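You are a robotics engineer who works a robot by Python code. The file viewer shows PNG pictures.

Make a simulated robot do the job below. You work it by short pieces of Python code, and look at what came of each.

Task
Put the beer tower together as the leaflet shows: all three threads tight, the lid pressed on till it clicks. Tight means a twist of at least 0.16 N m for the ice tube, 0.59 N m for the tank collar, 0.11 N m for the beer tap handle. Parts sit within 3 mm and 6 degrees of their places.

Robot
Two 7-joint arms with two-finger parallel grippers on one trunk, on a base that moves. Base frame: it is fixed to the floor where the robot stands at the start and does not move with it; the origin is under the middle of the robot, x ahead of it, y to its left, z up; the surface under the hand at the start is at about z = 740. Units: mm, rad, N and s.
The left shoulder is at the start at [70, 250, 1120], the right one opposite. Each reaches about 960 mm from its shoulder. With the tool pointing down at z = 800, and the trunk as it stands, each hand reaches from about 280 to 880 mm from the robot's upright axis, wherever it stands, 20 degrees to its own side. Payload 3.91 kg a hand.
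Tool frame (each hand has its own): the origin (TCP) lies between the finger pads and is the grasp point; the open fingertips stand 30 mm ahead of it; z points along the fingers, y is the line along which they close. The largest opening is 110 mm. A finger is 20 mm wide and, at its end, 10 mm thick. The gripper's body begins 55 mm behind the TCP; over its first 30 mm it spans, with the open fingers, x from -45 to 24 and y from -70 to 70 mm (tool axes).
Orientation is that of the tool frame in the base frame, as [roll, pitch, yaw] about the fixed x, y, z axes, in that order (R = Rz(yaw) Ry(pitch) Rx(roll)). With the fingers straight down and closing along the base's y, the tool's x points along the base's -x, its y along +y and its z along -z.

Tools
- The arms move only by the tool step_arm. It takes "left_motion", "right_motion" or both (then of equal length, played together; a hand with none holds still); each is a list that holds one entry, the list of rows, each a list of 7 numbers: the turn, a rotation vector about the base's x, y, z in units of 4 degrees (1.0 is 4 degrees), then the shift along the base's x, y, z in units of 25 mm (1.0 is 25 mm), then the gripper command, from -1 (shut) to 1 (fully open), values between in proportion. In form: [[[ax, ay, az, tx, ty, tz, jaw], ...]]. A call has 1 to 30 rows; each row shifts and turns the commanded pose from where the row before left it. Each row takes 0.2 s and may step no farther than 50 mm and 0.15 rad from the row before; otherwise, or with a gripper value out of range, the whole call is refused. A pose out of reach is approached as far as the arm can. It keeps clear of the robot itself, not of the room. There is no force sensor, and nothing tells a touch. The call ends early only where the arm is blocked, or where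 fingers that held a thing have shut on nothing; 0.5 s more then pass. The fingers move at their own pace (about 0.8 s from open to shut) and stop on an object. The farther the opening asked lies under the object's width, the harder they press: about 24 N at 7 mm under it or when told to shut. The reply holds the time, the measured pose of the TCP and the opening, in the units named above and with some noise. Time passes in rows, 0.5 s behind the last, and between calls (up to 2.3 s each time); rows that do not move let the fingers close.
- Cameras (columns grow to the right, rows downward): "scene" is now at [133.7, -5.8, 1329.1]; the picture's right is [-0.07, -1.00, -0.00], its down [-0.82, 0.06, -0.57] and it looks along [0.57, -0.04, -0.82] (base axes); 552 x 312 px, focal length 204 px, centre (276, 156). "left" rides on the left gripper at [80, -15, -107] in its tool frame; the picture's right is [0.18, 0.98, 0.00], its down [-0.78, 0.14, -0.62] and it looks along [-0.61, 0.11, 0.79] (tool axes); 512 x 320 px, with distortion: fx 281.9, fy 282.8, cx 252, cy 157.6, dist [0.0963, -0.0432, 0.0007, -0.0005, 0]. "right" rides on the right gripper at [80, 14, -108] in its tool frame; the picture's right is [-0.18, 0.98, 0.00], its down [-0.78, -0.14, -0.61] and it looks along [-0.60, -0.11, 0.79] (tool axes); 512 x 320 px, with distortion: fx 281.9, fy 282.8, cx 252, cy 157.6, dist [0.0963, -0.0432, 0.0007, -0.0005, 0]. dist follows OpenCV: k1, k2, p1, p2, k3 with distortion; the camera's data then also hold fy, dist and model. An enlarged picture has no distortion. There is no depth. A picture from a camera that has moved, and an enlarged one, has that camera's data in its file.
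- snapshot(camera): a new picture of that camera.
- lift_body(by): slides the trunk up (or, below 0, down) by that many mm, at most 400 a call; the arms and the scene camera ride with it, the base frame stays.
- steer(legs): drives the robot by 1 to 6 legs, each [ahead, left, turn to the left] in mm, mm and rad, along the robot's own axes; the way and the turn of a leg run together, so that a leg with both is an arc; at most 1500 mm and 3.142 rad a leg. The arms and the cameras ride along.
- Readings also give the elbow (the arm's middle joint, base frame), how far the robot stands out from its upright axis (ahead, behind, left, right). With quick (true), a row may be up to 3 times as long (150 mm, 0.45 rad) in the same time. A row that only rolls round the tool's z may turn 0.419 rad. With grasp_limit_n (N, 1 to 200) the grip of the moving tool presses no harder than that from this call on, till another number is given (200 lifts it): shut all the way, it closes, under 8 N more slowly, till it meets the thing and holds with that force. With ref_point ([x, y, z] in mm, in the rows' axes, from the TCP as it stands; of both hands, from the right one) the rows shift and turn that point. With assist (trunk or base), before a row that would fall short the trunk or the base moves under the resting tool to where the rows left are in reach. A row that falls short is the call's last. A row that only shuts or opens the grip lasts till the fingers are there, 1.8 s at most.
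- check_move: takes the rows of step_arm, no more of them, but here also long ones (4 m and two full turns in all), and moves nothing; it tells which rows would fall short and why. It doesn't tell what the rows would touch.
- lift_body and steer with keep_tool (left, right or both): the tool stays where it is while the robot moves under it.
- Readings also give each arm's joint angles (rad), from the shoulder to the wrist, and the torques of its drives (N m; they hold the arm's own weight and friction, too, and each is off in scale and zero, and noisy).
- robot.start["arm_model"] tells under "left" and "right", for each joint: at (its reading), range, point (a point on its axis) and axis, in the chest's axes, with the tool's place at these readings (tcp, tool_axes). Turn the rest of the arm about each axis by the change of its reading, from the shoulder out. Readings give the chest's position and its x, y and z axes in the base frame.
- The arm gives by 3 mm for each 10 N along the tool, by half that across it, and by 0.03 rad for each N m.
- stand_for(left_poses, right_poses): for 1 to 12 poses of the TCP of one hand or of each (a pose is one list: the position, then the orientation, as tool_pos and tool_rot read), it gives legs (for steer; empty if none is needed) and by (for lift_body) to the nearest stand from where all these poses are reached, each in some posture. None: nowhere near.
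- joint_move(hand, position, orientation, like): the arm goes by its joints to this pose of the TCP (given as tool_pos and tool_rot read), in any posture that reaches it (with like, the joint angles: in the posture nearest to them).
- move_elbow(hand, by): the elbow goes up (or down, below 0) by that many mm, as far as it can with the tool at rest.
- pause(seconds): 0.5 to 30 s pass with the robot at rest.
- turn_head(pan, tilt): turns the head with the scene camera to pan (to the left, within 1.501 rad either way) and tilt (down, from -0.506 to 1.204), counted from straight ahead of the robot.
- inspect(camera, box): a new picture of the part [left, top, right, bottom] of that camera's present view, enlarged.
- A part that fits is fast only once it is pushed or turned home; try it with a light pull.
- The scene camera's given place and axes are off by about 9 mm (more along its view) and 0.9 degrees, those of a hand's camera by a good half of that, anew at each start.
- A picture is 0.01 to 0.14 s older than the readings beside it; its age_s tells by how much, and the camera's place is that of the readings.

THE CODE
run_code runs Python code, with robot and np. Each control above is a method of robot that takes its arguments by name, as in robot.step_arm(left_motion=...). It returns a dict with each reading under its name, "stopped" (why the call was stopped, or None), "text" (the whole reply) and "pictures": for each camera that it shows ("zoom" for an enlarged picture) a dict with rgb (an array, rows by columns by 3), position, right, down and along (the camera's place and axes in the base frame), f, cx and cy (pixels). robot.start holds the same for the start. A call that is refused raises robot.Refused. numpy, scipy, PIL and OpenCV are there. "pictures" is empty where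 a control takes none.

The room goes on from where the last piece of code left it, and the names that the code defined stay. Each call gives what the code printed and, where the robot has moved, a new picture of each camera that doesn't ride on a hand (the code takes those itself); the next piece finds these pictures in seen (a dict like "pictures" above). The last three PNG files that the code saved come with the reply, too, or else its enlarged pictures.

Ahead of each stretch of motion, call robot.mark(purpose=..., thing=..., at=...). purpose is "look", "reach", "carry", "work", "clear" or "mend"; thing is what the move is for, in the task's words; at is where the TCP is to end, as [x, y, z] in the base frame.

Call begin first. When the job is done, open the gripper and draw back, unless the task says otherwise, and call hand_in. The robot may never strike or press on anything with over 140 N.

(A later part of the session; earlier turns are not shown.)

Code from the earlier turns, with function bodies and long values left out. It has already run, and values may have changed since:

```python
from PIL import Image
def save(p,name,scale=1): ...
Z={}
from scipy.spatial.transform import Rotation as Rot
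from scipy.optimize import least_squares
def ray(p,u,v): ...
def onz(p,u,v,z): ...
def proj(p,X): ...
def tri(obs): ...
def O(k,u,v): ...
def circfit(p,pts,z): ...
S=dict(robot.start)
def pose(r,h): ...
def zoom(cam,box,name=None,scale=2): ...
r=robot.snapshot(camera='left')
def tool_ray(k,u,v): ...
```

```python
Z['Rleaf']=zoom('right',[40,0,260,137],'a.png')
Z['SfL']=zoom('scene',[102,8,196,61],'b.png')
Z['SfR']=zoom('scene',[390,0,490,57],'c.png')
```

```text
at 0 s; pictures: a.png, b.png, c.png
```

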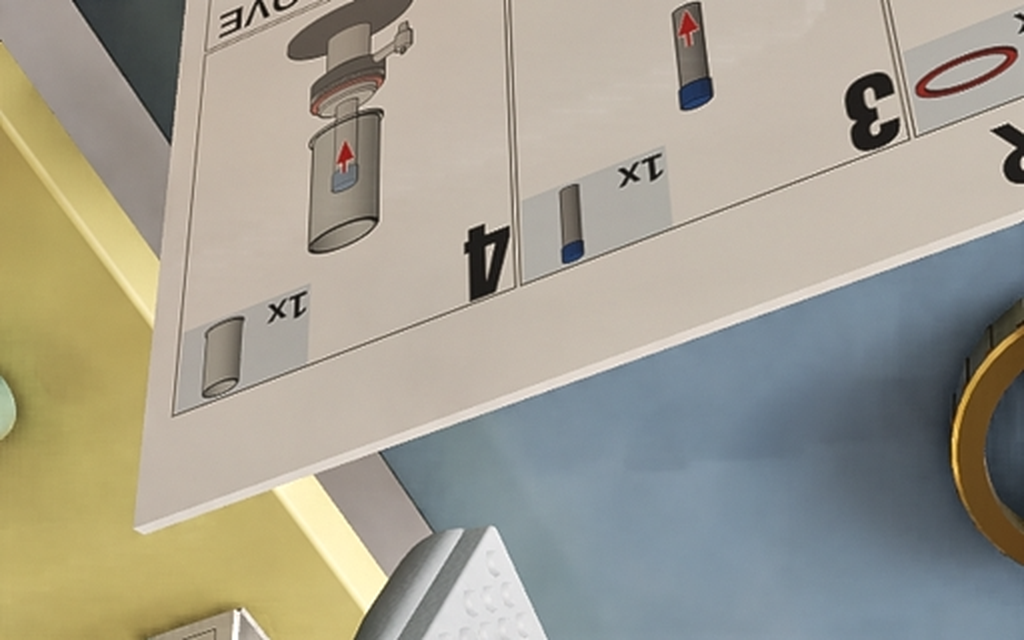

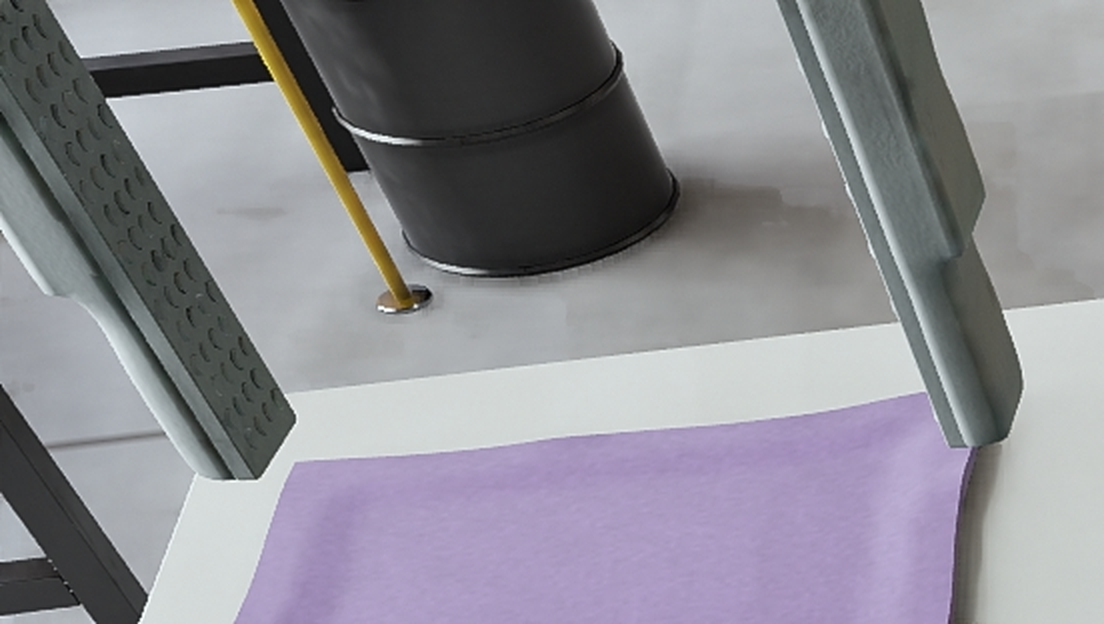

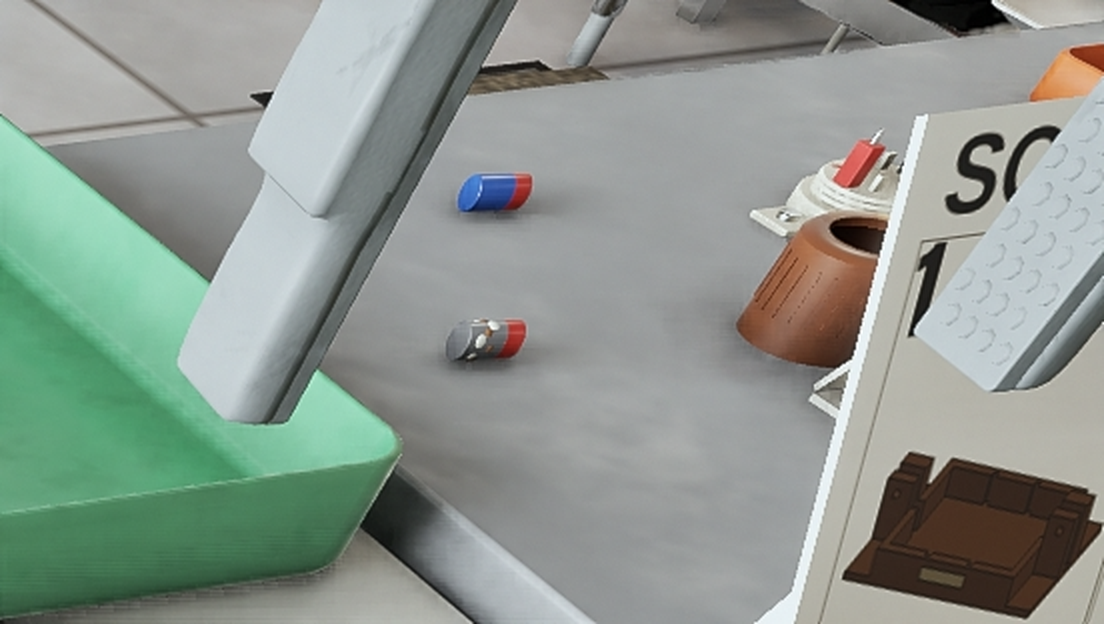

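```python
def camR(p):
    M=np.array([p['right'],p['down'],p['along']],float).T
    U,_,V=np.linalg.svd(M);return U@V
MOUNT={}
for h,s in(('left',1),('right',-1)):
    al=np.array([-0.605,0.1105*s,0.7885]);al/=np.linalg.norm(al);ri=np.array([0.1105*s,0.605,0]);ri/=np.linalg.norm(ri)
    MOUNT[h]=(np.array([80,-14.5*s,-107.5]),np.array([ri,np.cross(al,ri),al]).T)
def toolfromcam(p,h):
    R=camR(p)@MOUNT[h][1].T;return np.array(p['position'])-R@MOUNT[h][0],R
for k in('base0','ring0','tank0'):Z[k]['cam']='scene'
Z['Lring']['cam']='left';Z['Rcol']['cam']='right';Z['Rring']['cam']='right'
T0={'left':toolfromcam(Z['Lf1'],'left'),'right':toolfromcam(Z['Rf1'],'right')}
for h in T0: print(T0[h][0],Rot.from_matrix(T0[h][1]).as_euler('xyz')*1000)
CAL={c:np.zeros(6) for c in('scene','left','right')}
def cor(p,cal=None):
    e=(cal or CAL)[p['cam']];R=camR(p);q=dict(p);q['position']=np.array(p['position'])+R@e[:3]
    R2=R@Rot.from_rotvec(np.radians(e[3:])).as_matrix();q['right'],q['down'],q['along']=R2.T;return q
def tp(h,x,y,z=30): return T0[h][0]+T0[h][1]@np.array([x,y,z])
KNOWN=[('Lf1',625,112,tp('left',10,-55),.15),('Lf1',637,333,tp('left',-10,-55),.25),('Lf2',366,96,tp('left',10,55),.15),('Lf2',281,286,tp('left',-10,55),.2),
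('Rf1',531,94,tp('right',10,-55),.15),('Rf1',627,304,tp('right',-10,-55),.2),('Rf2',295,110,tp('right',10,55),.15),('Rf2',281,361,tp('right',-10,55),.25),
('SfL',257,481,tp('left',10,55),.6),('SfL',298,420,tp('left',-10,55),.6),('SfL',947,448,tp('left',10,-55),.6),
('SfR',286,425,tp('right',10,55),.6),('SfR',990,394,tp('right',10,-55),.6),('SfR',912,333,tp('right',-10,-55),.6)]
PTS={'r1':[('ring0',1040,331),('Lring',79,85),('Rring',367,288)],'r2':[('ring0',1030,311),('Lring',85,117),('Rring',370,329)],
'r3':[('ring0',990,215),('Lring',131,238),('Rring',387,500)],'r4':[('ring0',980,197),('Lring',138,265),('Rring',390,538)],
'r5':[('ring0',584,304),('Lring',491,232)],'knob':[('ring0',211,269),('Lring',779,303)],
'wt':[('Sfar',52,567),('Lfar',962,212)],'bt':[('Sfar',550,571),('Lfar',440,127)],'cl1':[('Sfar',163,397),('Lfar',798,415)],'cl2':[('Sfar',592,337),('Lfar',341,403)],
'bt2':[('Sfar2',107,284),('Rf1',720,517)],'lf1':[('Sfar2',625,345),('Rleaf',173,416)],'lf2':[('Sfar2',669,257),('Rleaf',135,526)],'ar4':[('Sfar2',463,550),('Rleaf',346,140)],'ar3':[('Sfar2',232,587),('Rleaf',686,8)]}
def perp(p,u,v,X):
    o,d=ray(p,u/2,v/2);w=X-o;e=w-d*(w@d);a=np.cross(d,p['down']);a/=np.linalg.norm(a);b=np.cross(d,a);return np.array([e@a,e@b])
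def bundle(extra=None,verbose=True):
    names=list(PTS);X0=[tri([(cor(Z[k]),u/2,v/2) for k,u,v in PTS[n]])[0] for n in names]
    cams=['scene','left','right']
    def f(x):
        cal={c:x[6*i:6*i+6] for i,c in enumerate(cams)};cz={}
        def C(k):
            if k not in cz: cz[k]=cor(Z[k],cal)
            return cz[k]
        res=[cal['scene']/np.array([5,5,8,.5,.5,.5]),cal['left']/np.array([3,3,4.5,.3,.3,.3]),cal['right']/np.array([3,3,4.5,.3,.3,.3])]
        for k,u,v,X,s in KNOWN: res.append(perp(C(k),u,v,X)/s)
        P={n:x[18+3*i:21+3*i] for i,n in enumerate(names)}
        for n in names:
            for k,u,v in PTS[n]: res.append(perp(C(k),u,v,P[n])/.6)
        if extra: res.append(extra(P))
        return np.concatenate(res)
    s=least_squares(f,np.concatenate([CAL[c] for c in cams]+X0),loss='soft_l1',f_scale=2)
    sd=np.sqrt(np.diag(np.linalg.inv(s.jac.T@s.jac)))
    for i,c in enumerate(cams): CAL[c]=s.x[6*i:6*i+6];print(c,CAL[c],sd[6*i:6*i+6])
    W={n:s.x[18+3*i:21+3*i] for i,n in enumerate(names)}
    if verbose:
        for i,n in enumerate(names): print(n,W[n],sd[18+3*i:21+3*i],[round(float(np.linalg.norm(perp(cor(Z[k]),u,v,W[n]))),2) for k,u,v in PTS[n]])
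        print([round(float(np.linalg.norm(perp(cor(Z[k]),u,v,X))),2) for k,u,v,X,s in KNOWN])
    return W
ex=lambda P:np.array([(P['bt'][2]-P['bt2'][2])/.3]+[(P[a][2]-P['r4'][2])/.3 for a in('r1','r2','r3','r5')])
W=bundle(ex)
```

```text
[ 554.92  204.1  1159.52] [3140.08   -0.05 3139.6 ]
[ 481.5  -319.88 1192.5 ] [3141.19    0.02 3141.3 ]
scene [-0.45 -6.95 -5.76 -0.82 -0.22  0.37] [1.14 1.39 0.87 0.2  0.09 0.06]
left [ 4.55 -5.02 -2.54 -0.47 -0.03 -0.25] [0.38 0.62 0.28 0.21 0.12 0.09]
right [-0.43  3.46  7.31 -0.03 -0.29  0.19] [0.34 0.53 0.27 0.2  0.1  0.07]
r1 [616.55  -8.14 745.64] [1.67 0.66 1.81] [0.79, 0.97, 0.13]
r2 [625.67  -6.07 745.67] [1.68 0.63 1.8 ] [0.15, 0.3, 0.14]
r3 [665.28   5.23 745.66] [1.8  0.66 1.81] [0.86, 0.71, 0.2]
r4 [674.28   7.61 745.65] [1.82 0.66 1.8 ] [0.2, 0.11, 0.16]
r5 [639.14 133.48 745.66] [1.73 0.75 1.82] [0.08, 0.08]
knob [634.03 237.9  778.35] [1.87 1.02 2.41] [0.39, 0.39]
wt [676.69 633.28 791.81] [2.72 3.93 3.32] [0.0, 0.0]
bt [705.97 359.73 732.  ] [2.5  2.   3.41] [0.71, 0.73]
cl1 [823.52 616.9  799.24] [4.73 5.   4.47] [0.17, 0.17]
cl2 [866.87 336.04 797.59] [4.01 1.98 3.68] [0.15, 0.15]
bt2 [ 854.39 -595.71  732.01] [3.8  2.82 3.42] [0.18, 0.13]
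lf1 [ 514.99 -536.81  976.44] [1.27 1.7  1.65] [0.11, 0.11]
lf2 [ 531.12 -542.36 1003.2 ] [1.36 1.87 1.68] [0.29, 0.29]
ar4 [ 471.52 -493.29  914.05] [1.2  1.4  1.68] [0.81, 0.83]
ar3 [ 458.17 -392.82  916.49] [1.08 0.91 1.41] [0.29, 0.29]
[0.32, 0.23, 0.05, 0.42, 0.16, 0.33, 0.09, 0.34, 0.19, 0.53, 1.34, 1.61, 0.26, 0.49]
at 0 s; pictures: none, as the robot has not moved
```

```python
C=lambda k:cor(Z[k])
def cf(k,pts,z):
    c,d,e=circfit(C(k),pts,z);return c,float(d),round(float(np.abs(e).max()),2)
def cfz(k,pts,cxy,z0=900):
    s=least_squares(lambda z:circfit(C(k),pts,z[0])[0]-cxy,[z0]);return round(float(s.x[0]),1),cf(k,pts,s.x[0])
def vert(k,u,v,xy):
    o,d=ray(C(k),u/2,v/2);s=((np.array(xy)-o[:2])@d[:2])/(d[:2]@d[:2]);return o+s*d
print('rail bottom',vert('ring0',1040,355,W['r1'][:2]),vert('Rring',338,273,W['r1'][:2]))
TZ=733
bp=cf('base0',[(261,400),(731,350),(470,592),(680,220),(330,550),(660,510),(283,310),(600,175)],TZ+8);print('plate',bp)
print('seat',cfz('top0',[(234,335),(480,532),(778,240),(600,68),(300,178),(700,440),(300,468),(720,125)],bp[0]))
print('boss top',cfz('top0',[(284,270),(470,415),(690,220),(520,69),(350,385),(620,358)],bp[0]))
print('boss ch',cfz('top0',[(270,280),(470,440),(711,230),(350,412),(640,372)],bp[0]))
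print('stud top',cfz('top0',[(446,200),(471,177),(497,198),(472,221)],bp[0]))
print('thr bottom',cfz('top0',[(480,559),(720,450),(330,512),(794,300)],bp[0]))
print('black bottom',cfz('top0',[(480,608),(720,522),(350,560),(803,350)],bp[0]))
print('ring',cf('ring0',[(626,325),(820,172),(990,300),(800,452),(680,222),(950,395)],749.7),cf('ring0',[(658,325),(820,194),(959,300),(800,429)],749.7))
print('ringL',cf('Lring',[(117,130),(310,327),(452,185),(200,283),(415,65)],749.7),cf('Lring',[(153,135),(305,298),(421,180),(260,14)],749.7))
tb=cf('tank0',[(273,490),(400,573),(513,485),(300,538),(480,540)],TZ);print('tank bot',tb)
print('tank botR',cf('Rcol',[(634,270),(830,81),(700,145),(900,93),(660,345)],TZ))
print('tank top',cfz('tank0',[(305,120),(430,36),(579,125),(450,207)],tb[0]),cfz('tank0',[(315,120),(430,42),(568,125),(450,200)],tb[0]))
print('collar',cf('Rcol',[(139,380),(330,202),(525,360),(330,555)],TZ+28),cf('Rcol',[(181,385),(330,247),(482,365),(330,526)],TZ+28))
print('collar h',vert('Rcol',325,169,onz(C('Rcol'),325/2,200/2,TZ+28)[:2]))
print('lid',cf('Lring',[(628,265),(780,112),(930,260),(780,417)],TZ+16),cfz('ring0',[(61,360),(270,200),(423,315),(210,476),(130,240),(360,420)],W['knob'][:2]))
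print('knob',cf('Lring',[(734,297),(827,297),(780,348),(780,251)],775))
t=cf('tube0',[(451,335),(497,368),(542,328),(470,360),(528,357)],TZ);print('tube',t)
print(cfz('tube0',[(445,75),(505,29),(567,72),(503,120)],t[0]))
t=cf('tube0',[(507,565),(542,591),(577,562),(520,583),(565,582)],TZ);print('handle',t)
print(cfz('tube0',[(506,485),(550,443),(593,485),(548,520)],t[0]))
print('leaf corner',onz(C('tank0'),545/2,364/2,1003),onz(C('tube0'),660/2,238/2,TZ))
```

```text
rail bottom [616.55  -8.22 734.69] [616.84  -8.34 733.33]
plate (array([420.78, 116.74]), 202.3, 1.11)
seat (879.4, (array([420.38, 117.66]), 118.0, 0.67))
boss top (899.7, (array([420.35, 117.74]), 85.8, 0.6))
boss ch (895.7, (array([420.26, 117.93]), 93.0, 0.27))
stud top (913.9, (array([420.18, 118.12]), 10.8, 0.13))
thr bottom (869.8, (array([420.37, 117.7 ]), 120.6, 0.61))
black bottom (843.6, (array([419.94, 118.66]), 120.3, 0.05))
ring (array([629.18,  62.4 ]), 112.8, 0.57) (array([628.97,  62.58]), 93.8, 0.21)
ringL (array([627.39,  62.68]), 114.7, 0.54) (array([627.72,  63.14]), 92.0, 0.41)
tank bot (array([ 669.34, -136.65]), 113.6, 2.04)
tank botR (array([ 667.34, -135.57]), 112.8, 1.12)
tank top (933.7, (array([ 669.19, -137.27]), 101.8, 0.35)) (933.6, (array([ 669.22, -137.11]), 94.1, 0.31))
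collar (array([ 676.42, -303.3 ]), 134.0, 0.12) (array([ 677.74, -303.47]), 105.7, 0.29)
collar h [ 608.97 -294.62  733.29]
lid (array([634.1 , 238.11]), 109.5, 0.1) (749.0, (array([633.89, 238.18]), 110.6, 1.63))
knob (array([634.47, 238.2 ]), 33.3, 0.36)
tube (array([478.99, -52.45]), 35.1, 0.1)
(891.1, (array([479.09, -51.66]), 36.8, 0.57))
handle (array([384.98, -59.73]), 25.2, 0.21)
(795.5, (array([385.02, -59.52]), 27.9, 0.29))
leaf corner [ 469.29 -126.46 1003.  ] [ 514.38 -120.68  733.  ]
at 0 s; pictures: none, as the robot has not moved
```

```python
AM=robot.start['arm_model']
def fk(h,q,chest=None,Rc=None):
    m=AM[h];R=np.eye(3);t=np.zeros(3);pts=[];axs=[]
    for i in range(7):
        p=np.array(m['point'][i]);a=np.array(m['axis'][i]);a=a/np.linalg.norm(a)
        pts.append(R@p+t);axs.append(R@a)
        Ri=Rot.from_rotvec(a*(q[i]-m['at'][i])).as_matrix()
        t=t+R@(p-Ri@p);R=R@Ri
    tcp=R@np.array(m['tcp'])+t;Rt=R@np.array(m['tool_axes']).T
    if chest is None: chest=np.array(S['chest position'])
    if Rc is None: Rc=np.array(S['chest axes']).T
    return Rc@tcp+chest,Rc@Rt,np.array(pts)@Rc.T+chest,np.array(axs)@Rc.T
for h in('left','right'):
    t,R,P,A=fk(h,S[h+'_joint angles']);print(t,S[h+'_tool_pos'],P[3],S[h+'_elbow'])
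DOWN=np.diag([-1.,1,-1])
def Rz(d): return Rot.from_euler('z',d,degrees=True).as_matrix()
def Ry(d): return Rot.from_euler('y',d,degrees=True).as_matrix()
def Rx(d): return Rot.from_euler('x',d,degrees=True).as_matrix()
def ik(h,p,R,q0,chest=None,n=80,center=0.0):
    lo,hi=np.array(AM[h]['range']).T;q=np.clip(np.array(q0,float),lo+.01,hi-.01)
    for it in range(n):
        t,Rt,P,A=fk(h,q,chest);e=np.r_[(p-t)/300,Rot.from_matrix(R@Rt.T).as_rotvec()]
        if np.linalg.norm(e)<1e-4 and (center==0 or it>40):break
        J=np.r_[np.cross(A,t-P).T/300,A.T]
        Jp=J.T@np.linalg.inv(J@J.T+1e-4*np.eye(6));dq=Jp@e
        u=(2*q-lo-hi)/(hi-lo);dq+=(np.eye(7)-Jp@J)@(-center*u**3)
        dq*=min(1,.3/np.abs(dq).max());q=np.clip(q+dq,lo,hi)
    return q,float(np.linalg.norm(e)),P
print('tap',tri([(C('base0'),414/2,513/2)]*1+[(C('base0'),414/2,514/2)])[0] if 0 else [onz(C('base0'),421/2,524/2,z) for z in(860,870,880)])
print('tap arm root',onz(C('top0'),532/2,578/2,864),cf('base0',[(380,524),(421,485),(463,522),(421,563)],870))
for dz in(0,100,200,300):
    ch=np.array(S['chest position'])+[0,0,dz];print('dz',dz)
    for h,p,R,n in[('left',[614,112,776],Rz(15)@DOWN,'gasket'),('left',[407,167,932],Rz(15)@DOWN,'g place'),('right',[479,-52,885],DOWN,'tube'),('right',[420,117,1080],DOWN,'tube place'),('right',[668,-136,920],DOWN,'tank'),('right',[420,117,1265],DOWN,'tank hi'),('right',[677,-363,778],DOWN,'collar'),('left',[420,117,1150],DOWN,'lid')]:
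        q,e,P=ik(h,np.array(p,float),R,S[h+'_joint angles'],ch,center=.3);print(' ',n,q,round(e,3),P[3])
e=lambda R:list(map(float,Rot.from_matrix(R).as_euler('xyz')))
print(robot.stand_for(left_poses=[[614,112,776]+e(DOWN),[420,117,1150]+e(DOWN)],right_poses=[[420,117,1265]+e(DOWN),[677,-363,778]+e(DOWN)]))
```

```text
[ 550.64  204.15 1161.12] [555.8, 203.2, 1159.3] [ 381.23  491.18 1188.52] [381.2, 489.8, 1192.4]
[ 476.04 -318.39 1193.24] [481.7, -319.8, 1192.2] [ 174.66 -534.27 1379.16] [174.7, -537.9, 1380.2]
tap [array([306.79, 114.67, 860.  ]), array([303.22, 112.16, 870.  ]), array([299.65, 109.64, 880.  ])]
tap arm root [357.18 112.13 864.  ] (array([303.42, 112.02]), 26.1, 0.21)
dz 0
  gasket [ 1.42  0.48 -1.75  1.53 -1.7   1.32 -1.8 ] 0.0 [ 427.82  418.1  1060.23]
  g place [ 1.66  0.83 -1.66  2.31 -1.54  1.51 -1.4 ] 0.0 [ 351.98  532.82 1142.42]
  tube [-1.12  2.57  0.93  2.01 -1.33  0.97 -1.67] 0.37 [ 383.44 -453.64 1258.42]
  tube place [-0.83  2.57  1.23  1.9  -0.89  1.15 -1.6 ] 0.83 [ 327.81 -451.24 1347.58]
  tank [-1.15  2.57  0.89  1.46 -1.09  1.13 -2.29] 0.386 [ 388.07 -453.99 1246.94]
  tank hi [-0.59  2.57  1.3   1.63 -0.6   1.45 -1.81] 0.856 [ 265.99 -450.89 1402.81]
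  collar [-1.15  2.53  0.62  1.33 -1.07  0.9  -2.71] 0.36 [ 380.25 -470.02 1239.35]
  lid [ 2.06  0.65 -1.49  2.04 -1.04  1.72 -1.69] 0.0 [ 358.95  476.89 1276.61]
dz 100
  gasket [ 1.26  0.43 -1.76  1.39 -1.81  1.21 -1.84] 0.0 [ 421.34  398.76 1099.72]
  g place [ 1.42  0.82 -1.72  2.27 -1.81  1.44 -1.41] 0.0 [ 352.31  529.84 1173.21]
  tube [-1.15  2.57  0.81  1.98 -1.53  0.83 -1.56] 0.56 [ 388.04 -454.86 1345.61]
  tube place [-1.    2.57  1.16  1.98 -1.13  1.04 -1.43] 0.878 [ 363.83 -451.66 1398.33]
  tank [-1.15  2.57  0.8   1.46 -1.15  0.95 -2.27] 0.561 [ 388.02 -455.   1345.42]
  tank hi [-0.71  2.57  1.27  1.79 -0.73  1.28 -1.71] 0.82 [ 297.5  -451.03 1478.02]
  collar [-1.15  2.57  0.57  1.29 -1.07  0.74 -2.7 ] 0.745 [ 387.43 -458.03 1341.92]
  lid [ 1.91  0.67 -1.58  2.17 -1.24  1.59 -1.64] 0.0 [ 375.04  484.54 1327.5 ]
dz 200
  gasket [ 1.1   0.34 -1.76  1.17 -1.88  1.09 -1.93] 0.0 [ 408.79  365.84 1141.16]
  g place [ 1.18  0.79 -1.73  2.16 -2.05  1.37 -1.45] 0.0 [ 340.01  522.07 1203.83]
  tube [-1.15  2.57  0.72  1.93 -1.75  0.7  -1.41] 0.864 [ 387.89 -456.03 1444.08]
  tube place [-1.15  2.57  1.07  2.01 -1.39  0.96 -1.28] 0.966 [ 387.84 -452.32 1450.11]
  tank [-1.15  2.57  0.72  1.44 -1.2   0.79 -2.23] 0.842 [ 387.9  -455.99 1444.13]
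  tank hi [-0.85  2.57  1.22  1.91 -0.92  1.13 -1.57] 0.835 [ 333.31 -451.29 1541.15]
  collar [-1.15  2.57  0.53  1.26 -1.08  0.59 -2.68] 1.14 [ 387.26 -458.6  1441.38]
  lid [ 1.74  0.67 -1.68  2.23 -1.47  1.48 -1.6 ] 0.0 [ 389.41  484.99 1370.05]
dz 300
  gasket [ 0.95  0.19 -1.74  0.82 -1.88  0.96 -2.1 ] 0.0 [ 387.98  308.65 1183.85]
  g place [ 0.98  0.74 -1.72  1.98 -2.22  1.27 -1.51] 0.0 [ 322.15  506.6  1243.35]
  tube [-1.15  2.57  0.65  1.89 -2.    0.63 -1.22] 1.218 [ 387.72 -456.9  1543.07]
  tube place [-1.15  2.57  0.96  2.02 -1.63  0.85 -1.13] 1.148 [ 388.03 -453.3  1548.12]
  tank [-1.15  2.57  0.65  1.42 -1.27  0.63 -2.17] 1.17 [ 387.71 -456.95 1543.03]
  tank hi [-1.03  2.57  1.15  1.99 -1.17  1.02 -1.41] 0.888 [ 368.9  -451.74 1589.64]
  collar [-1.15  2.57  0.49  1.24 -1.12  0.45 -2.63] 1.537 [ 387.09 -459.14 1540.91]
  lid [ 1.53  0.66 -1.77  2.21 -1.73  1.41 -1.58] 0.0 [ 395.63  481.45 1401.95]
{'stopped': None, 'text': 'legs: []\nby: 0.0', 'legs': [], 'by': 0.0, 'pictures': {}}
at 0 s; pictures: scene
```

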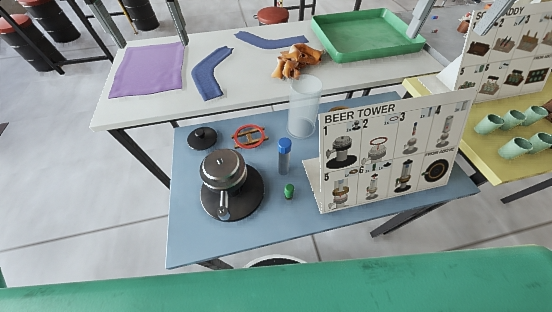

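```python
def ik(h,p,R,q0,chest=None,n=100,center=0.0):
    lo,hi=np.array(AM[h]['range']).T;q=np.clip(np.array(q0,float),lo+.01,hi-.01)
    for it in range(n):
        t,Rt,P,A=fk(h,q,chest);e=np.r_[(p-t)/300,Rot.from_matrix(R@Rt.T).as_rotvec()]
        if np.linalg.norm(e)<1e-4 and (center==0 or it>40):break
        J=np.r_[np.cross(A,t-P).T/300,A.T];w=np.ones(7)
        for k in range(3):
            Jw=J*w;Jp=Jw.T@np.linalg.inv(Jw@Jw.T+1e-4*np.eye(6));dq=Jp@e
            u=(2*q-lo-hi)/(hi-lo);dq+=w*((np.eye(7)-Jp@Jw)@(-center*u**3*w))
            dq*=min(1,.3/max(1e-9,np.abs(dq).max()));bad=((q<=lo)&(dq<0))|((q>=hi)&(dq>0))
            if not bad.any():break
            w[bad]=0
        q=np.clip(q+dq,lo,hi)
    return q,float(np.linalg.norm(e)),P
eul=lambda R:list(map(float,Rot.from_matrix(R).as_euler('xyz')))
CMD={h:[T0[h][0].copy(),DOWN.copy(),1.0] for h in('left','right')}
jaw=lambda g:float(np.clip(g/55-1,-1,1))
def rows_of(h,poses):
    p,R,j=CMD[h];rows=[]
    for p2,R2,j2 in poses:
        rows.append([float(v) for v in np.r_[np.degrees(Rot.from_matrix(R2@R.T).as_rotvec())/4,(np.array(p2)-p)/25,j2]]);p,R=np.array(p2),R2
    return rows
def path(h,wps,v=40,w=0.13,n=None,start=None,blend=30):
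    """poses through waypoints (pos,R,jaw), corners rounded, eased ends"""
    cur=start or CMD[h];K=[(np.array(cur[0],float),cur[1],cur[2])]
    for p,R,j in wps: K.append((K[-1][0] if p is None else np.array(p,float),K[-1][1] if R is None else R,K[-1][2] if j is None else j))
    L=[max(np.linalg.norm(b[0]-a[0])/v,Rot.from_matrix(b[1]@a[1].T).magnitude()/w,1e-3) for a,b in zip(K,K[1:])];cs=np.r_[0,np.cumsum(L)];T=cs[-1]
    def at(s):
        i=int(np.clip(np.searchsorted(cs,s)-1,0,len(L)-1));f=(s-cs[i])/L[i];a,b=K[i],K[i+1]
        return a[0]+f*(b[0]-a[0]),Rot.from_rotvec(f*Rot.from_matrix(b[1]@a[1].T).as_rotvec()).as_matrix()@a[1],float(np.clip(a[2]+f*(b[2]-a[2]),-1,1))
    def prof(n):
        sp=np.array([min(1,(i+1)*.38,(n-i)*.33) for i in range(n)]);return sp
    if n is None:
        n=1
        while prof(n).sum()<T:n+=1
    ss=np.cumsum(prof(n));ss=ss/ss[-1]*T;out=[]
    for s in ss:
        b=min(blend/v,s,T-s);p=np.mean([at(x)[0] for x in np.linspace(s-b,s+b,9)],0);_,R,j=at(s);out.append((p,R,j))
    return out
LOG=[]
def upd(r):
    for k,v in r.items():
        if k not in('pictures',):S[k]=v
    LOG.append(dict(S))
def show(h):
    t,R=pose(S,h);print(h,'t',S['time'],'pos',t,'err',t-CMD[h][0],'roterr(deg)',np.degrees(Rot.from_matrix(R@CMD[h][1].T).as_rotvec()),'gap',S[h+'_finger_gap'],'\n   q',np.array(S[h+'_joint angles']),'tau',S[h+'_joint torques'],'elbow',S[h+'_elbow'])
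def go(left=None,right=None,quiet=False,**kw):
    P={h:list(x) for h,x in(('left',left),('right',right)) if x}
    n=max(len(x) for x in P.values())
    for h in P:P[h]+= [P[h][-1]]*(n-len(P[h]))
    for i in range(0,n,30):
        r=robot.step_arm(**{h+'_motion':[rows_of(h,P[h][i:i+30])] for h in P},**kw);upd(r)
        for h in P:CMD[h]=[np.array(P[h][i:i+30][-1][0]),P[h][i:i+30][-1][1],P[h][i:i+30][-1][2]]
        if r['stopped']:print('STOPPED',r['stopped'],r['text']);break
    if not quiet:
        for h in P:show(h)
    return r
def chk(left=None,right=None):
    return robot.check_move(**{h+'_motion':[rows_of(h,x)] for h,x in(('left',left),('right',right)) if x})
print(chk(right=path('right',[([479,-52,1100],None,None),([479,-52,900],None,None)]))['text'])
seed=[1.4,.5,-1.7,1.8,-1.5,1.3,-1.5]
for dz in(0,100,200):
    ch=np.array(S['chest position'])+[0,0,dz];print('dz',dz)
    for h,p,R,n in[('right',[479,-52,885],DOWN,'tube'),('right',[420,117,1080],DOWN,'tube place'),('right',[668,-136,920],DOWN,'tank'),('right',[420,117,1265],DOWN,'tank hi'),('right',[677,-363,778],DOWN,'collar')]:
        q,e,P=ik(h,np.array(p,float),R,seed,ch,center=.3);print(' ',n,q,round(e,3),P[3])
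```

```text
right hand would fall short: row 7, 8, 9, 12, 13 (row 7: joint 1, 2 at its end (1 is at the shoulder); short by 10.0 mm and 0.0 rad; another posture of the arm reaches the last pose; with assist the robot looks for a place from which the rows are in reach)
dz 0
  tube [ 1.64  0.47 -1.77  1.98 -1.58  1.4  -1.64] 0.0 [ 433.2  -413.97 1139.61]
  tube place [ 2.01  0.06 -1.6   1.73 -1.14  1.5  -1.49] 0.0 [ 431.36 -252.9  1288.58]
  tank [ 1.64  0.49 -1.7   1.42 -1.5   1.48 -2.21] 0.0 [ 430.82 -419.03 1140.57]
  tank hi [ 2.26  0.03 -1.47  1.43 -0.9   1.76 -1.65] 0.0 [ 377.19 -242.03 1373.94]
  collar [ 1.36  0.8  -1.63  1.3  -1.66  1.33 -2.63] 0.0 [ 354.7  -522.79 1056.82]
dz 100
  tube [ 1.45  0.45 -1.82  1.91 -1.78  1.32 -1.64] 0.0 [ 433.44 -407.38 1169.49]
  tube place [ 1.85  0.05 -1.7   1.8  -1.32  1.4  -1.42] 0.0 [ 454.03 -247.4  1327.95]
  tank [ 1.49  0.47 -1.72  1.38 -1.61  1.37 -2.22] 0.0 [ 432.88 -412.52 1184.53]
  tank hi [ 2.13  0.06 -1.53  1.62 -1.01  1.61 -1.56] 0.0 [ 408.06 -252.59 1431.31]
  collar [ 1.21  0.72 -1.63  1.15 -1.7   1.19 -2.68] 0.0 [ 361.84 -498.74 1107.82]
dz 200
  tube [ 1.26  0.42 -1.85  1.78 -1.95  1.25 -1.68] 0.0 [ 421.66 -396.34 1199.25]
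  tube place [ 1.67  0.03 -1.79  1.8  -1.52  1.34 -1.38] 0.0 [ 467.59 -240.7  1354.19]
  tank [ 1.33  0.42 -1.74  1.27 -1.71  1.26 -2.26] 0.0 [ 430.44 -395.06 1227.25]
  tank hi [ 1.99  0.06 -1.62  1.75 -1.16  1.48 -1.48] 0.0 [ 435.15 -252.37 1480.27]
  collar [ 1.07  0.59 -1.62  0.9  -1.71  1.05 -2.79] 0.0 [ 369.48 -455.49 1152.88]
at 0 s; pictures: scene
```

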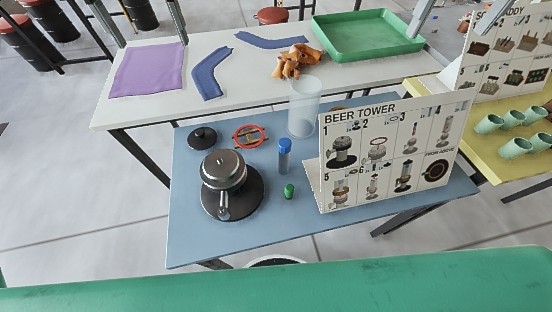

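```python
def snap(cam,name=None,scale=2):
    p=robot.snapshot(camera=cam)['pictures'][cam];p['cam']=cam;p['S']={k:v for k,v in S.items() if k not in('pictures','arm_model')}
    if name: save(p,name,scale)
    return p
def true_tool(h):
    return toolfromcam(snap(h),h)
def show(h):
    t,R=pose(S,h);t2,R2=true_tool(h);print(h,'t',S['time'],'cmd',CMD[h][0],'err',t-CMD[h][0],np.degrees(Rot.from_matrix(R@CMD[h][1].T).as_rotvec()),'| by cam',t2-CMD[h][0],np.degrees(Rot.from_matrix(R2@CMD[h][1].T).as_rotvec()),'gap',S[h+'_finger_gap'],'\n   q',np.array(S[h+'_joint angles']),'tau',S[h+'_joint torques'],'elbow',S[h+'_elbow'])
robot.mark(purpose='reach',thing='gasket',at=[614.6,112.5,776])
r=go(left=path('left',[([612,116,900],Rz(15)@DOWN,jaw(34)),([614.6,112.5,815],None,None)]))
Z['g1']=snap('left','a.png');Z['g1z']=zoom('left',[60,0,320,162],'b.png');Z['g1s']=zoom('scene',[190,95,290,152],'c.png')
print(S['chest position'],S['robot x, y, heading'],r['pictures'].keys())
```

```text
left t 3.5 cmd [614.6 112.5 815. ] err [ 0.5 -0.6  1.8] [ 0.1  -0.03 -0.01] | by cam [-0.89 -1.25  0.25] [ 0.16 -0.12 -0.12] gap 33.8 
   q [ 1.48  0.5  -1.73  1.59 -1.66  1.37 -1.78] tau [30.19, -0.56, 7.36, 1.02, 0.08, -0.21, 0.03] elbow [427.4, 426.4, 1081.8]
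[2.8, 0.1, 1118.2] [-1.9, -3.4, -0.005] dict_keys([])
at 4 s; pictures: scene, a.png, b.png, c.png
```

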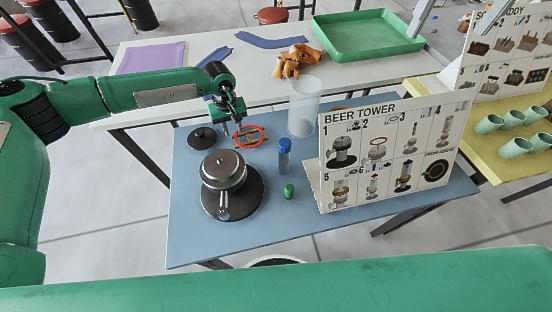

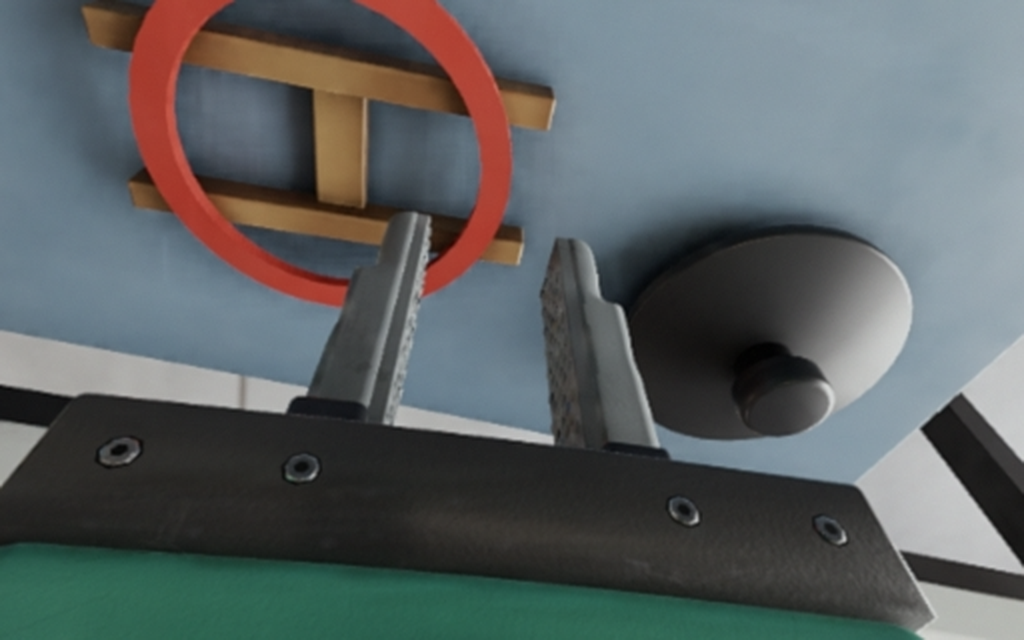

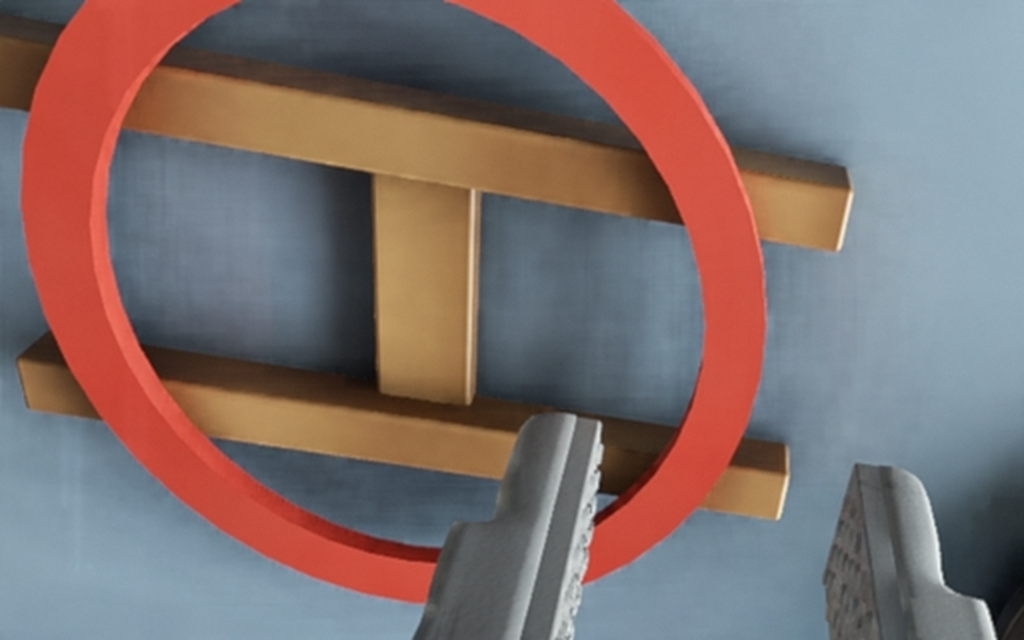

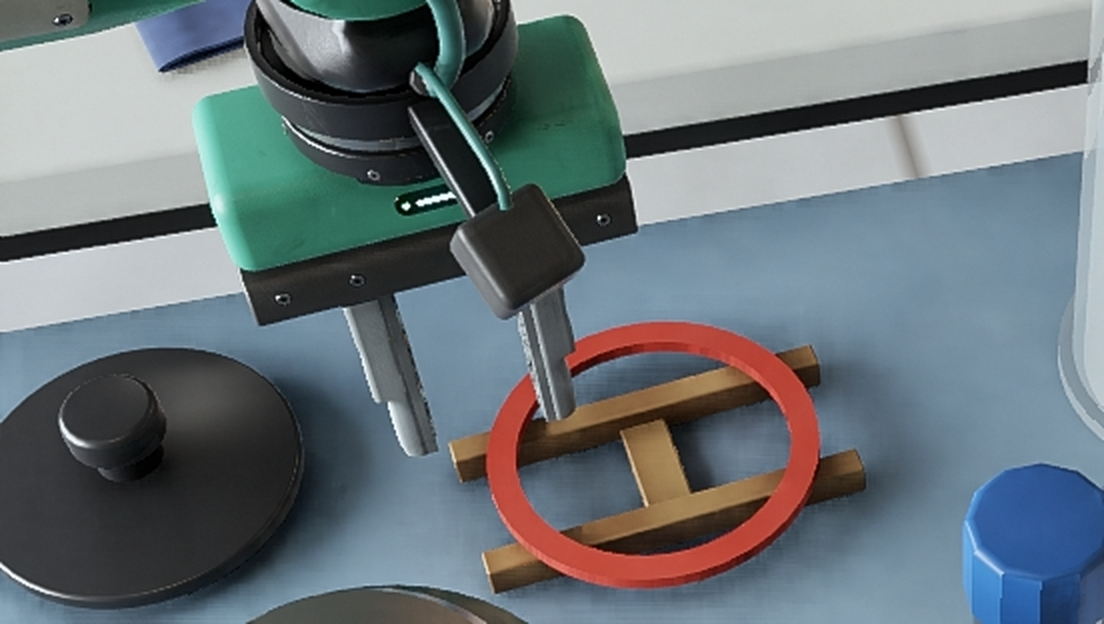

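```python
def tpk(k,x,y,z=30):
    t,R=toolfromcam(Z[k],Z[k]['cam']);return t+R@np.array([x,y,z])
PTS['r1'].append(('g1',82,14));PTS['r2'].append(('g1',92,44));PTS['r3'].append(('g1z',17,359));PTS['r4'].append(('g1z',26,408));PTS['r5'].append(('g1z',780,520))
PTS['r6']=[('ring0',620,426),('Lring',463,79),('g1z',839,251)]
KNOWN+= [('g1s',436,453,tpk('g1',10,16.9),.6),('g1z',602,420,tpk('g1',10,-16.9),.25),('g1z',855,463,tpk('g1',10,16.9),.25)]
print(proj(C('g1s'),[tpk('g1',10,16.9),tpk('g1',10,-16.9)])*2)
ex=lambda P:np.array([(P['bt'][2]-P['bt2'][2])/.3]+[(P[a][2]-P['r4'][2])/.3 for a in('r1','r2','r3','r5','r6')])
W=bundle(ex)
from PIL import ImageDraw
def circ(c,d,n=90,R=np.eye(3)):
    a=np.linspace(0,2*np.pi,n);return np.array(c)+np.c_[np.cos(a)*d/2,np.sin(a)*d/2,0*a]@R.T
def overlay(k,curves,name,scale=2):
    im=Image.fromarray(Z[k]['rgb']);im=im.resize((im.width*scale,im.height*scale),Image.LANCZOS);d=ImageDraw.Draw(im)
    cols=['yellow','cyan','lime','magenta','orange','white']
    for i,c in enumerate(curves):
        for u,v in proj(C(k),c)*scale:d.ellipse([u-1.2,v-1.2,u+.8,v+.8],fill=cols[i%6])
    im.save(name)
zt=W['r4'][2]+4
o=cf('g1z',[(21,200),(60,12),(100,420),(260,560),(420,603),(620,566),(740,435),(765,330)],zt);i=cf('g1z',[(89,220),(130,390),(260,505),(430,562),(704,310),(640,150),(520,35),(215,14)],zt);print(o,i)
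overlay('g1z',[circ([*o[0],zt],o[1]),circ([*o[0],zt],i[1]),circ([*o[0],zt-4],i[1])],'a.png')
overlay('g1s',[circ([*o[0],zt],o[1]),circ([*o[0],zt],i[1]),circ([*o[0],zt-4],o[1])],'b.png')
```

```text
[[445.08 455.9 ]
 [548.52 429.02]]
scene [-1.29 -8.95 -6.25 -1.11 -0.09  0.38] [1.06 0.75 0.44 0.08 0.07 0.06]
left [ 5.11 -3.69 -2.31  0.02 -0.21 -0.27] [0.22 0.23 0.27 0.07 0.07 0.08]
right [-0.33  4.48  7.41  0.36 -0.33  0.16] [0.27 0.27 0.27 0.09 0.08 0.07]
r1 [613.15  -9.16 747.19] [0.73 0.48 0.99] [0.52, 1.15, 0.27, 0.76]
r2 [621.7   -7.08 747.19] [0.73 0.48 0.99] [0.34, 0.49, 0.09, 0.65]
r3 [661.11   4.06 747.16] [0.82 0.47 0.99] [0.93, 0.7, 0.27, 0.39]
r4 [670.06   6.34 747.18] [0.82 0.48 0.97] [0.54, 0.14, 0.26, 0.53]
r5 [635.14 132.07 747.18] [0.76 0.45 1.  ] [0.31, 0.09, 0.36]
knob [630.63 236.11 779.55] [1.23 0.71 1.97] [0.27, 0.27]
wt [672.81 628.15 793.16] [2.14 2.95 2.8 ] [0.19, 0.19]
bt [701.13 356.49 734.24] [1.67 1.25 2.38] [0.68, 0.66]
cl1 [817.16 610.25 801.06] [3.71 3.62 3.58] [0.04, 0.04]
cl2 [861.27 332.93 798.34] [3.08 1.36 2.87] [0.05, 0.05]
bt2 [ 847.59 -593.23  734.27] [2.68 2.11 2.39] [0.32, 0.25]
lf1 [ 513.12 -535.95  977.5 ] [1.11 1.62 1.59] [0.28, 0.28]
lf2 [ 529.3  -541.4  1004.16] [1.22 1.76 1.6 ] [0.1, 0.1]
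ar4 [ 469.5 -492.7  915.3] [0.92 1.34 1.65] [0.92, 0.94]
ar3 [ 456.31 -392.5   917.64] [0.75 0.84 1.36] [0.29, 0.29]
r6 [586.7  118.81 747.16] [0.64 0.44 1.  ] [0.25, 0.41, 0.57]
[0.34, 0.27, 0.05, 0.55, 0.17, 0.39, 0.14, 0.38, 0.69, 1.06, 1.64, 1.6, 0.08, 0.35, 2.09, 0.51, 0.67]
(array([624.32,  60.38]), 114.3, 0.97) (array([624.59,  60.45]), 94.5, 1.48)
at 4 s; pictures: a.png, b.png
```

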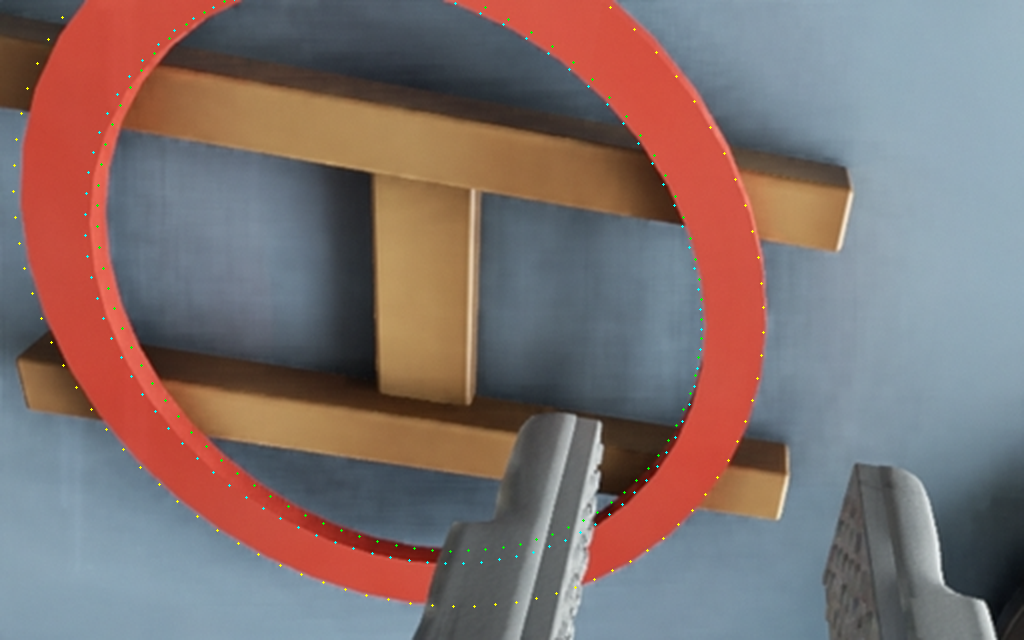

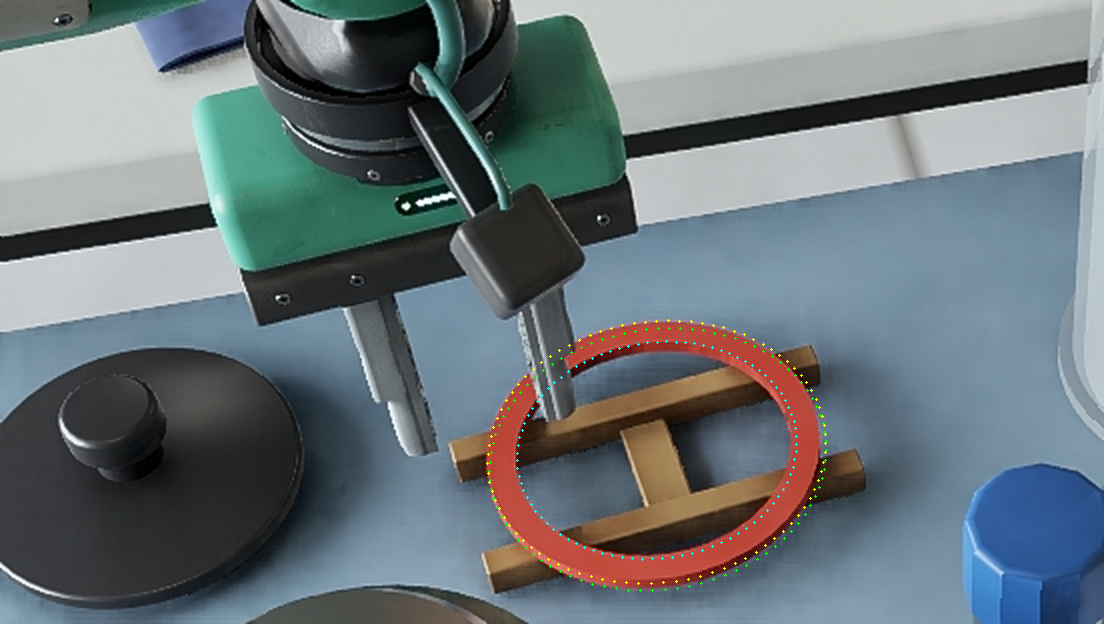

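```python
np.set_printoptions(precision=4)
for h in('right','scene'):
    p=snap(h); print(h,p['position'],p['along'],p['right'])
np.set_printoptions(precision=2)
print(S['right_tool_pos'],S['right_tool_rot'],S['right_joint angles'],S['right_joint torques'])
# finger corners: (pic,u,v, pic giving the tool pose, sx, sy, gap, sigma)
FING=[('Lf1',625,112,'Lf1',1,-1,110,.15),('Lf1',637,333,'Lf1',-1,-1,110,.25),('Lf2',366,96,'Lf1',1,1,110,.15),('Lf2',281,286,'Lf1',-1,1,110,.2),
('Rf1',531,94,'Rf1',1,-1,110,.15),('Rf1',627,304,'Rf1',-1,-1,110,.2),('Rf2',295,110,'Rf1',1,1,110,.15),('Rf2',281,361,'Rf1',-1,1,110,.25),
('SfL',257,481,'Lf1',1,1,110,.5),('SfL',298,420,'Lf1',-1,1,110,.5),('SfL',947,448,'Lf1',1,-1,110,.5),
('SfR',286,425,'Rf1',1,1,110,.5),('SfR',990,394,'Rf1',1,-1,110,.5),('SfR',912,333,'Rf1',-1,-1,110,.5),
('g1s',436,453,'g1',1,1,34,.6),('g1z',602,420,'g1',1,-1,34,.2),('g1z',855,463,'g1',1,1,34,.2)]
def bundle(extra=None,verbose=True):
    names=list(PTS);X0=[tri([(cor(Z[k]),u/2,v/2) for k,u,v in PTS[n]])[0] for n in names]
    cams=['scene','left','right']
    def fp(g,kt,sx,sy,gap): return tpk(kt,sx*(10+g[0]),sy*(gap/2+g[1]),30+g[2])
    def f(x):
        cal={c:x[6*i:6*i+6] for i,c in enumerate(cams)};cz={};g=x[18:21]
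        def C(k):
            if k not in cz: cz[k]=cor(Z[k],cal)
            return cz[k]
        res=[cal['scene']/np.array([5,5,8,.5,.5,.5]),cal['left']/np.array([3,3,4.5,.3,.3,.3]),cal['right']/np.array([3,3,4.5,.3,.3,.3]),g/np.array([.5,1.5,.4])]
        for k,u,v,kt,sx,sy,gap,s in FING: res.append(perp(C(k),u,v,fp(g,kt,sx,sy,gap))/s)
        P={n:x[21+3*i:24+3*i] for i,n in enumerate(names)}
        for n in names:
            for k,u,v in PTS[n]: res.append(perp(C(k),u,v,P[n])/(.2+.0006*np.linalg.norm(X0[names.index(n)]-Z[k]['position'])))
        if extra: res.append(extra(P))
        return np.concatenate(res)
    s=least_squares(f,np.concatenate([CAL[c] for c in cams]+[np.zeros(3)]+X0),loss='soft_l1',f_scale=2)
    sd=np.sqrt(np.diag(np.linalg.inv(s.jac.T@s.jac)))
    for i,c in enumerate(cams): CAL[c]=s.x[6*i:6*i+6];print(c,CAL[c],sd[6*i:6*i+6])
    g=s.x[18:21];print('finger',g,sd[18:21],'cost',s.cost)
    W={n:s.x[21+3*i:24+3*i] for i,n in enumerate(names)}
    if verbose:
        for i,n in enumerate(names): print(n,W[n],sd[21+3*i:24+3*i],[round(float(np.linalg.norm(perp(cor(Z[k]),u,v,W[n]))),2) for k,u,v in PTS[n]])
        print([round(float(np.linalg.norm(perp(cor(Z[k]),u,v,fp(g,kt,sx,sy,gap)))),2) for k,u,v,kt,sx,sy,gap,s in FING])
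    return W
W=bundle(ex)
zt=W['r4'][2]+4
o=cf('g1z',[(21,200),(100,420),(260,560),(420,603),(620,566),(740,435),(765,330)],zt);i=cf('g1z',[(89,220),(130,390),(260,505),(430,562),(704,310),(640,150),(520,35),(215,14)],zt);print(o,i)
overlay('g1z',[circ([*o[0],zt],o[1]),circ([*o[0],zt],i[1]),circ([*o[0],zt-4],i[1])],'a.png')
overlay('g1s',[circ([*o[0],zt],o[1]),circ([*o[0],zt],i[1]),circ([*o[0],zt-4],o[1])],'b.png')
```

```text
right [ 401.4 -305.8 1300. ] [ 0.6042 -0.1099 -0.7893] [0.18   0.9836 0.0009]
scene [ 133.9   -6.2 1329. ] [ 0.5676 -0.0388 -0.8224] [-0.0687 -0.9976 -0.0004]
[481.5, -320.1, 1192.2] [3.14, -0.002, -3.142] [-0.328, 2.318, 0.663, 1.869, -0.843, 1.545, -2.478] [13.69, 11.15, 7.99, -6.34, 0.12, -0.13, -0.06]
scene [-1.85 -7.83 -6.84 -1.   -0.04  0.4 ] [0.89 0.69 0.49 0.07 0.06 0.05]
left [ 5.52 -3.15 -4.89  0.08 -0.32 -0.23] [0.2  0.31 0.64 0.06 0.06 0.07]
right [-0.38  5.15  5.24  0.44 -0.31  0.16] [0.25 0.36 0.59 0.08 0.08 0.07]
finger [-0.18  0.92  0.05] [0.08 0.16 0.4 ] cost 31.454228059395774
r1 [611.48  -9.39 750.43] [0.7  0.4  1.07] [0.13, 1.49, 0.56, 0.63]
r2 [619.49  -7.28 750.39] [0.66 0.41 1.07] [0.49, 0.71, 0.27, 0.31]
r3 [658.82   3.74 750.39] [0.75 0.39 1.08] [0.96, 0.49, 0.26, 0.15]
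r4 [667.79   5.84 750.39] [0.76 0.4  1.05] [0.88, 0.11, 0.23, 0.24]
r5 [633.11 131.34 750.37] [0.67 0.37 1.07] [0.21, 0.16, 0.1]
knob [629.13 235.29 781.89] [1.11 0.62 1.98] [0.3, 0.17]
wt [672.09 627.19 794.69] [2.08 2.99 2.98] [0.06, 0.04]
bt [699.7  355.22 736.84] [1.58 1.14 2.46] [0.81, 0.43]
cl1 [816.31 609.12 802.68] [3.73 3.73 3.84] [0.01, 0.01]
cl2 [859.42 331.71 800.81] [3.12 1.31 3.1 ] [0.06, 0.03]
bt2 [ 845.38 -592.12  736.86] [2.56 2.02 2.46] [0.57, 0.25]
lf1 [ 512.57 -536.52  977.93] [0.95 1.47 1.6 ] [0.18, 0.09]
lf2 [ 528.83 -542.27 1004.54] [1.06 1.62 1.62] [0.3, 0.14]
ar4 [ 468.78 -492.6   915.99] [0.78 1.15 1.65] [0.94, 0.46]
ar3 [ 455.37 -392.32  918.46] [0.62 0.68 1.3 ] [0.13, 0.07]
r6 [584.84 118.01 750.33] [0.54 0.35 1.08] [0.23, 0.6, 0.26]
[0.13, 0.14, 0.12, 0.11, 0.03, 0.09, 0.11, 0.08, 0.76, 0.99, 0.35, 0.29, 0.28, 0.18, 1.08, 0.28, 0.19]
(array([622.92,  60.15]), 113.2, 0.91) (array([622.8 ,  59.99]), 94.0, 1.49)
at 4 s; pictures: a.png, b.png
```

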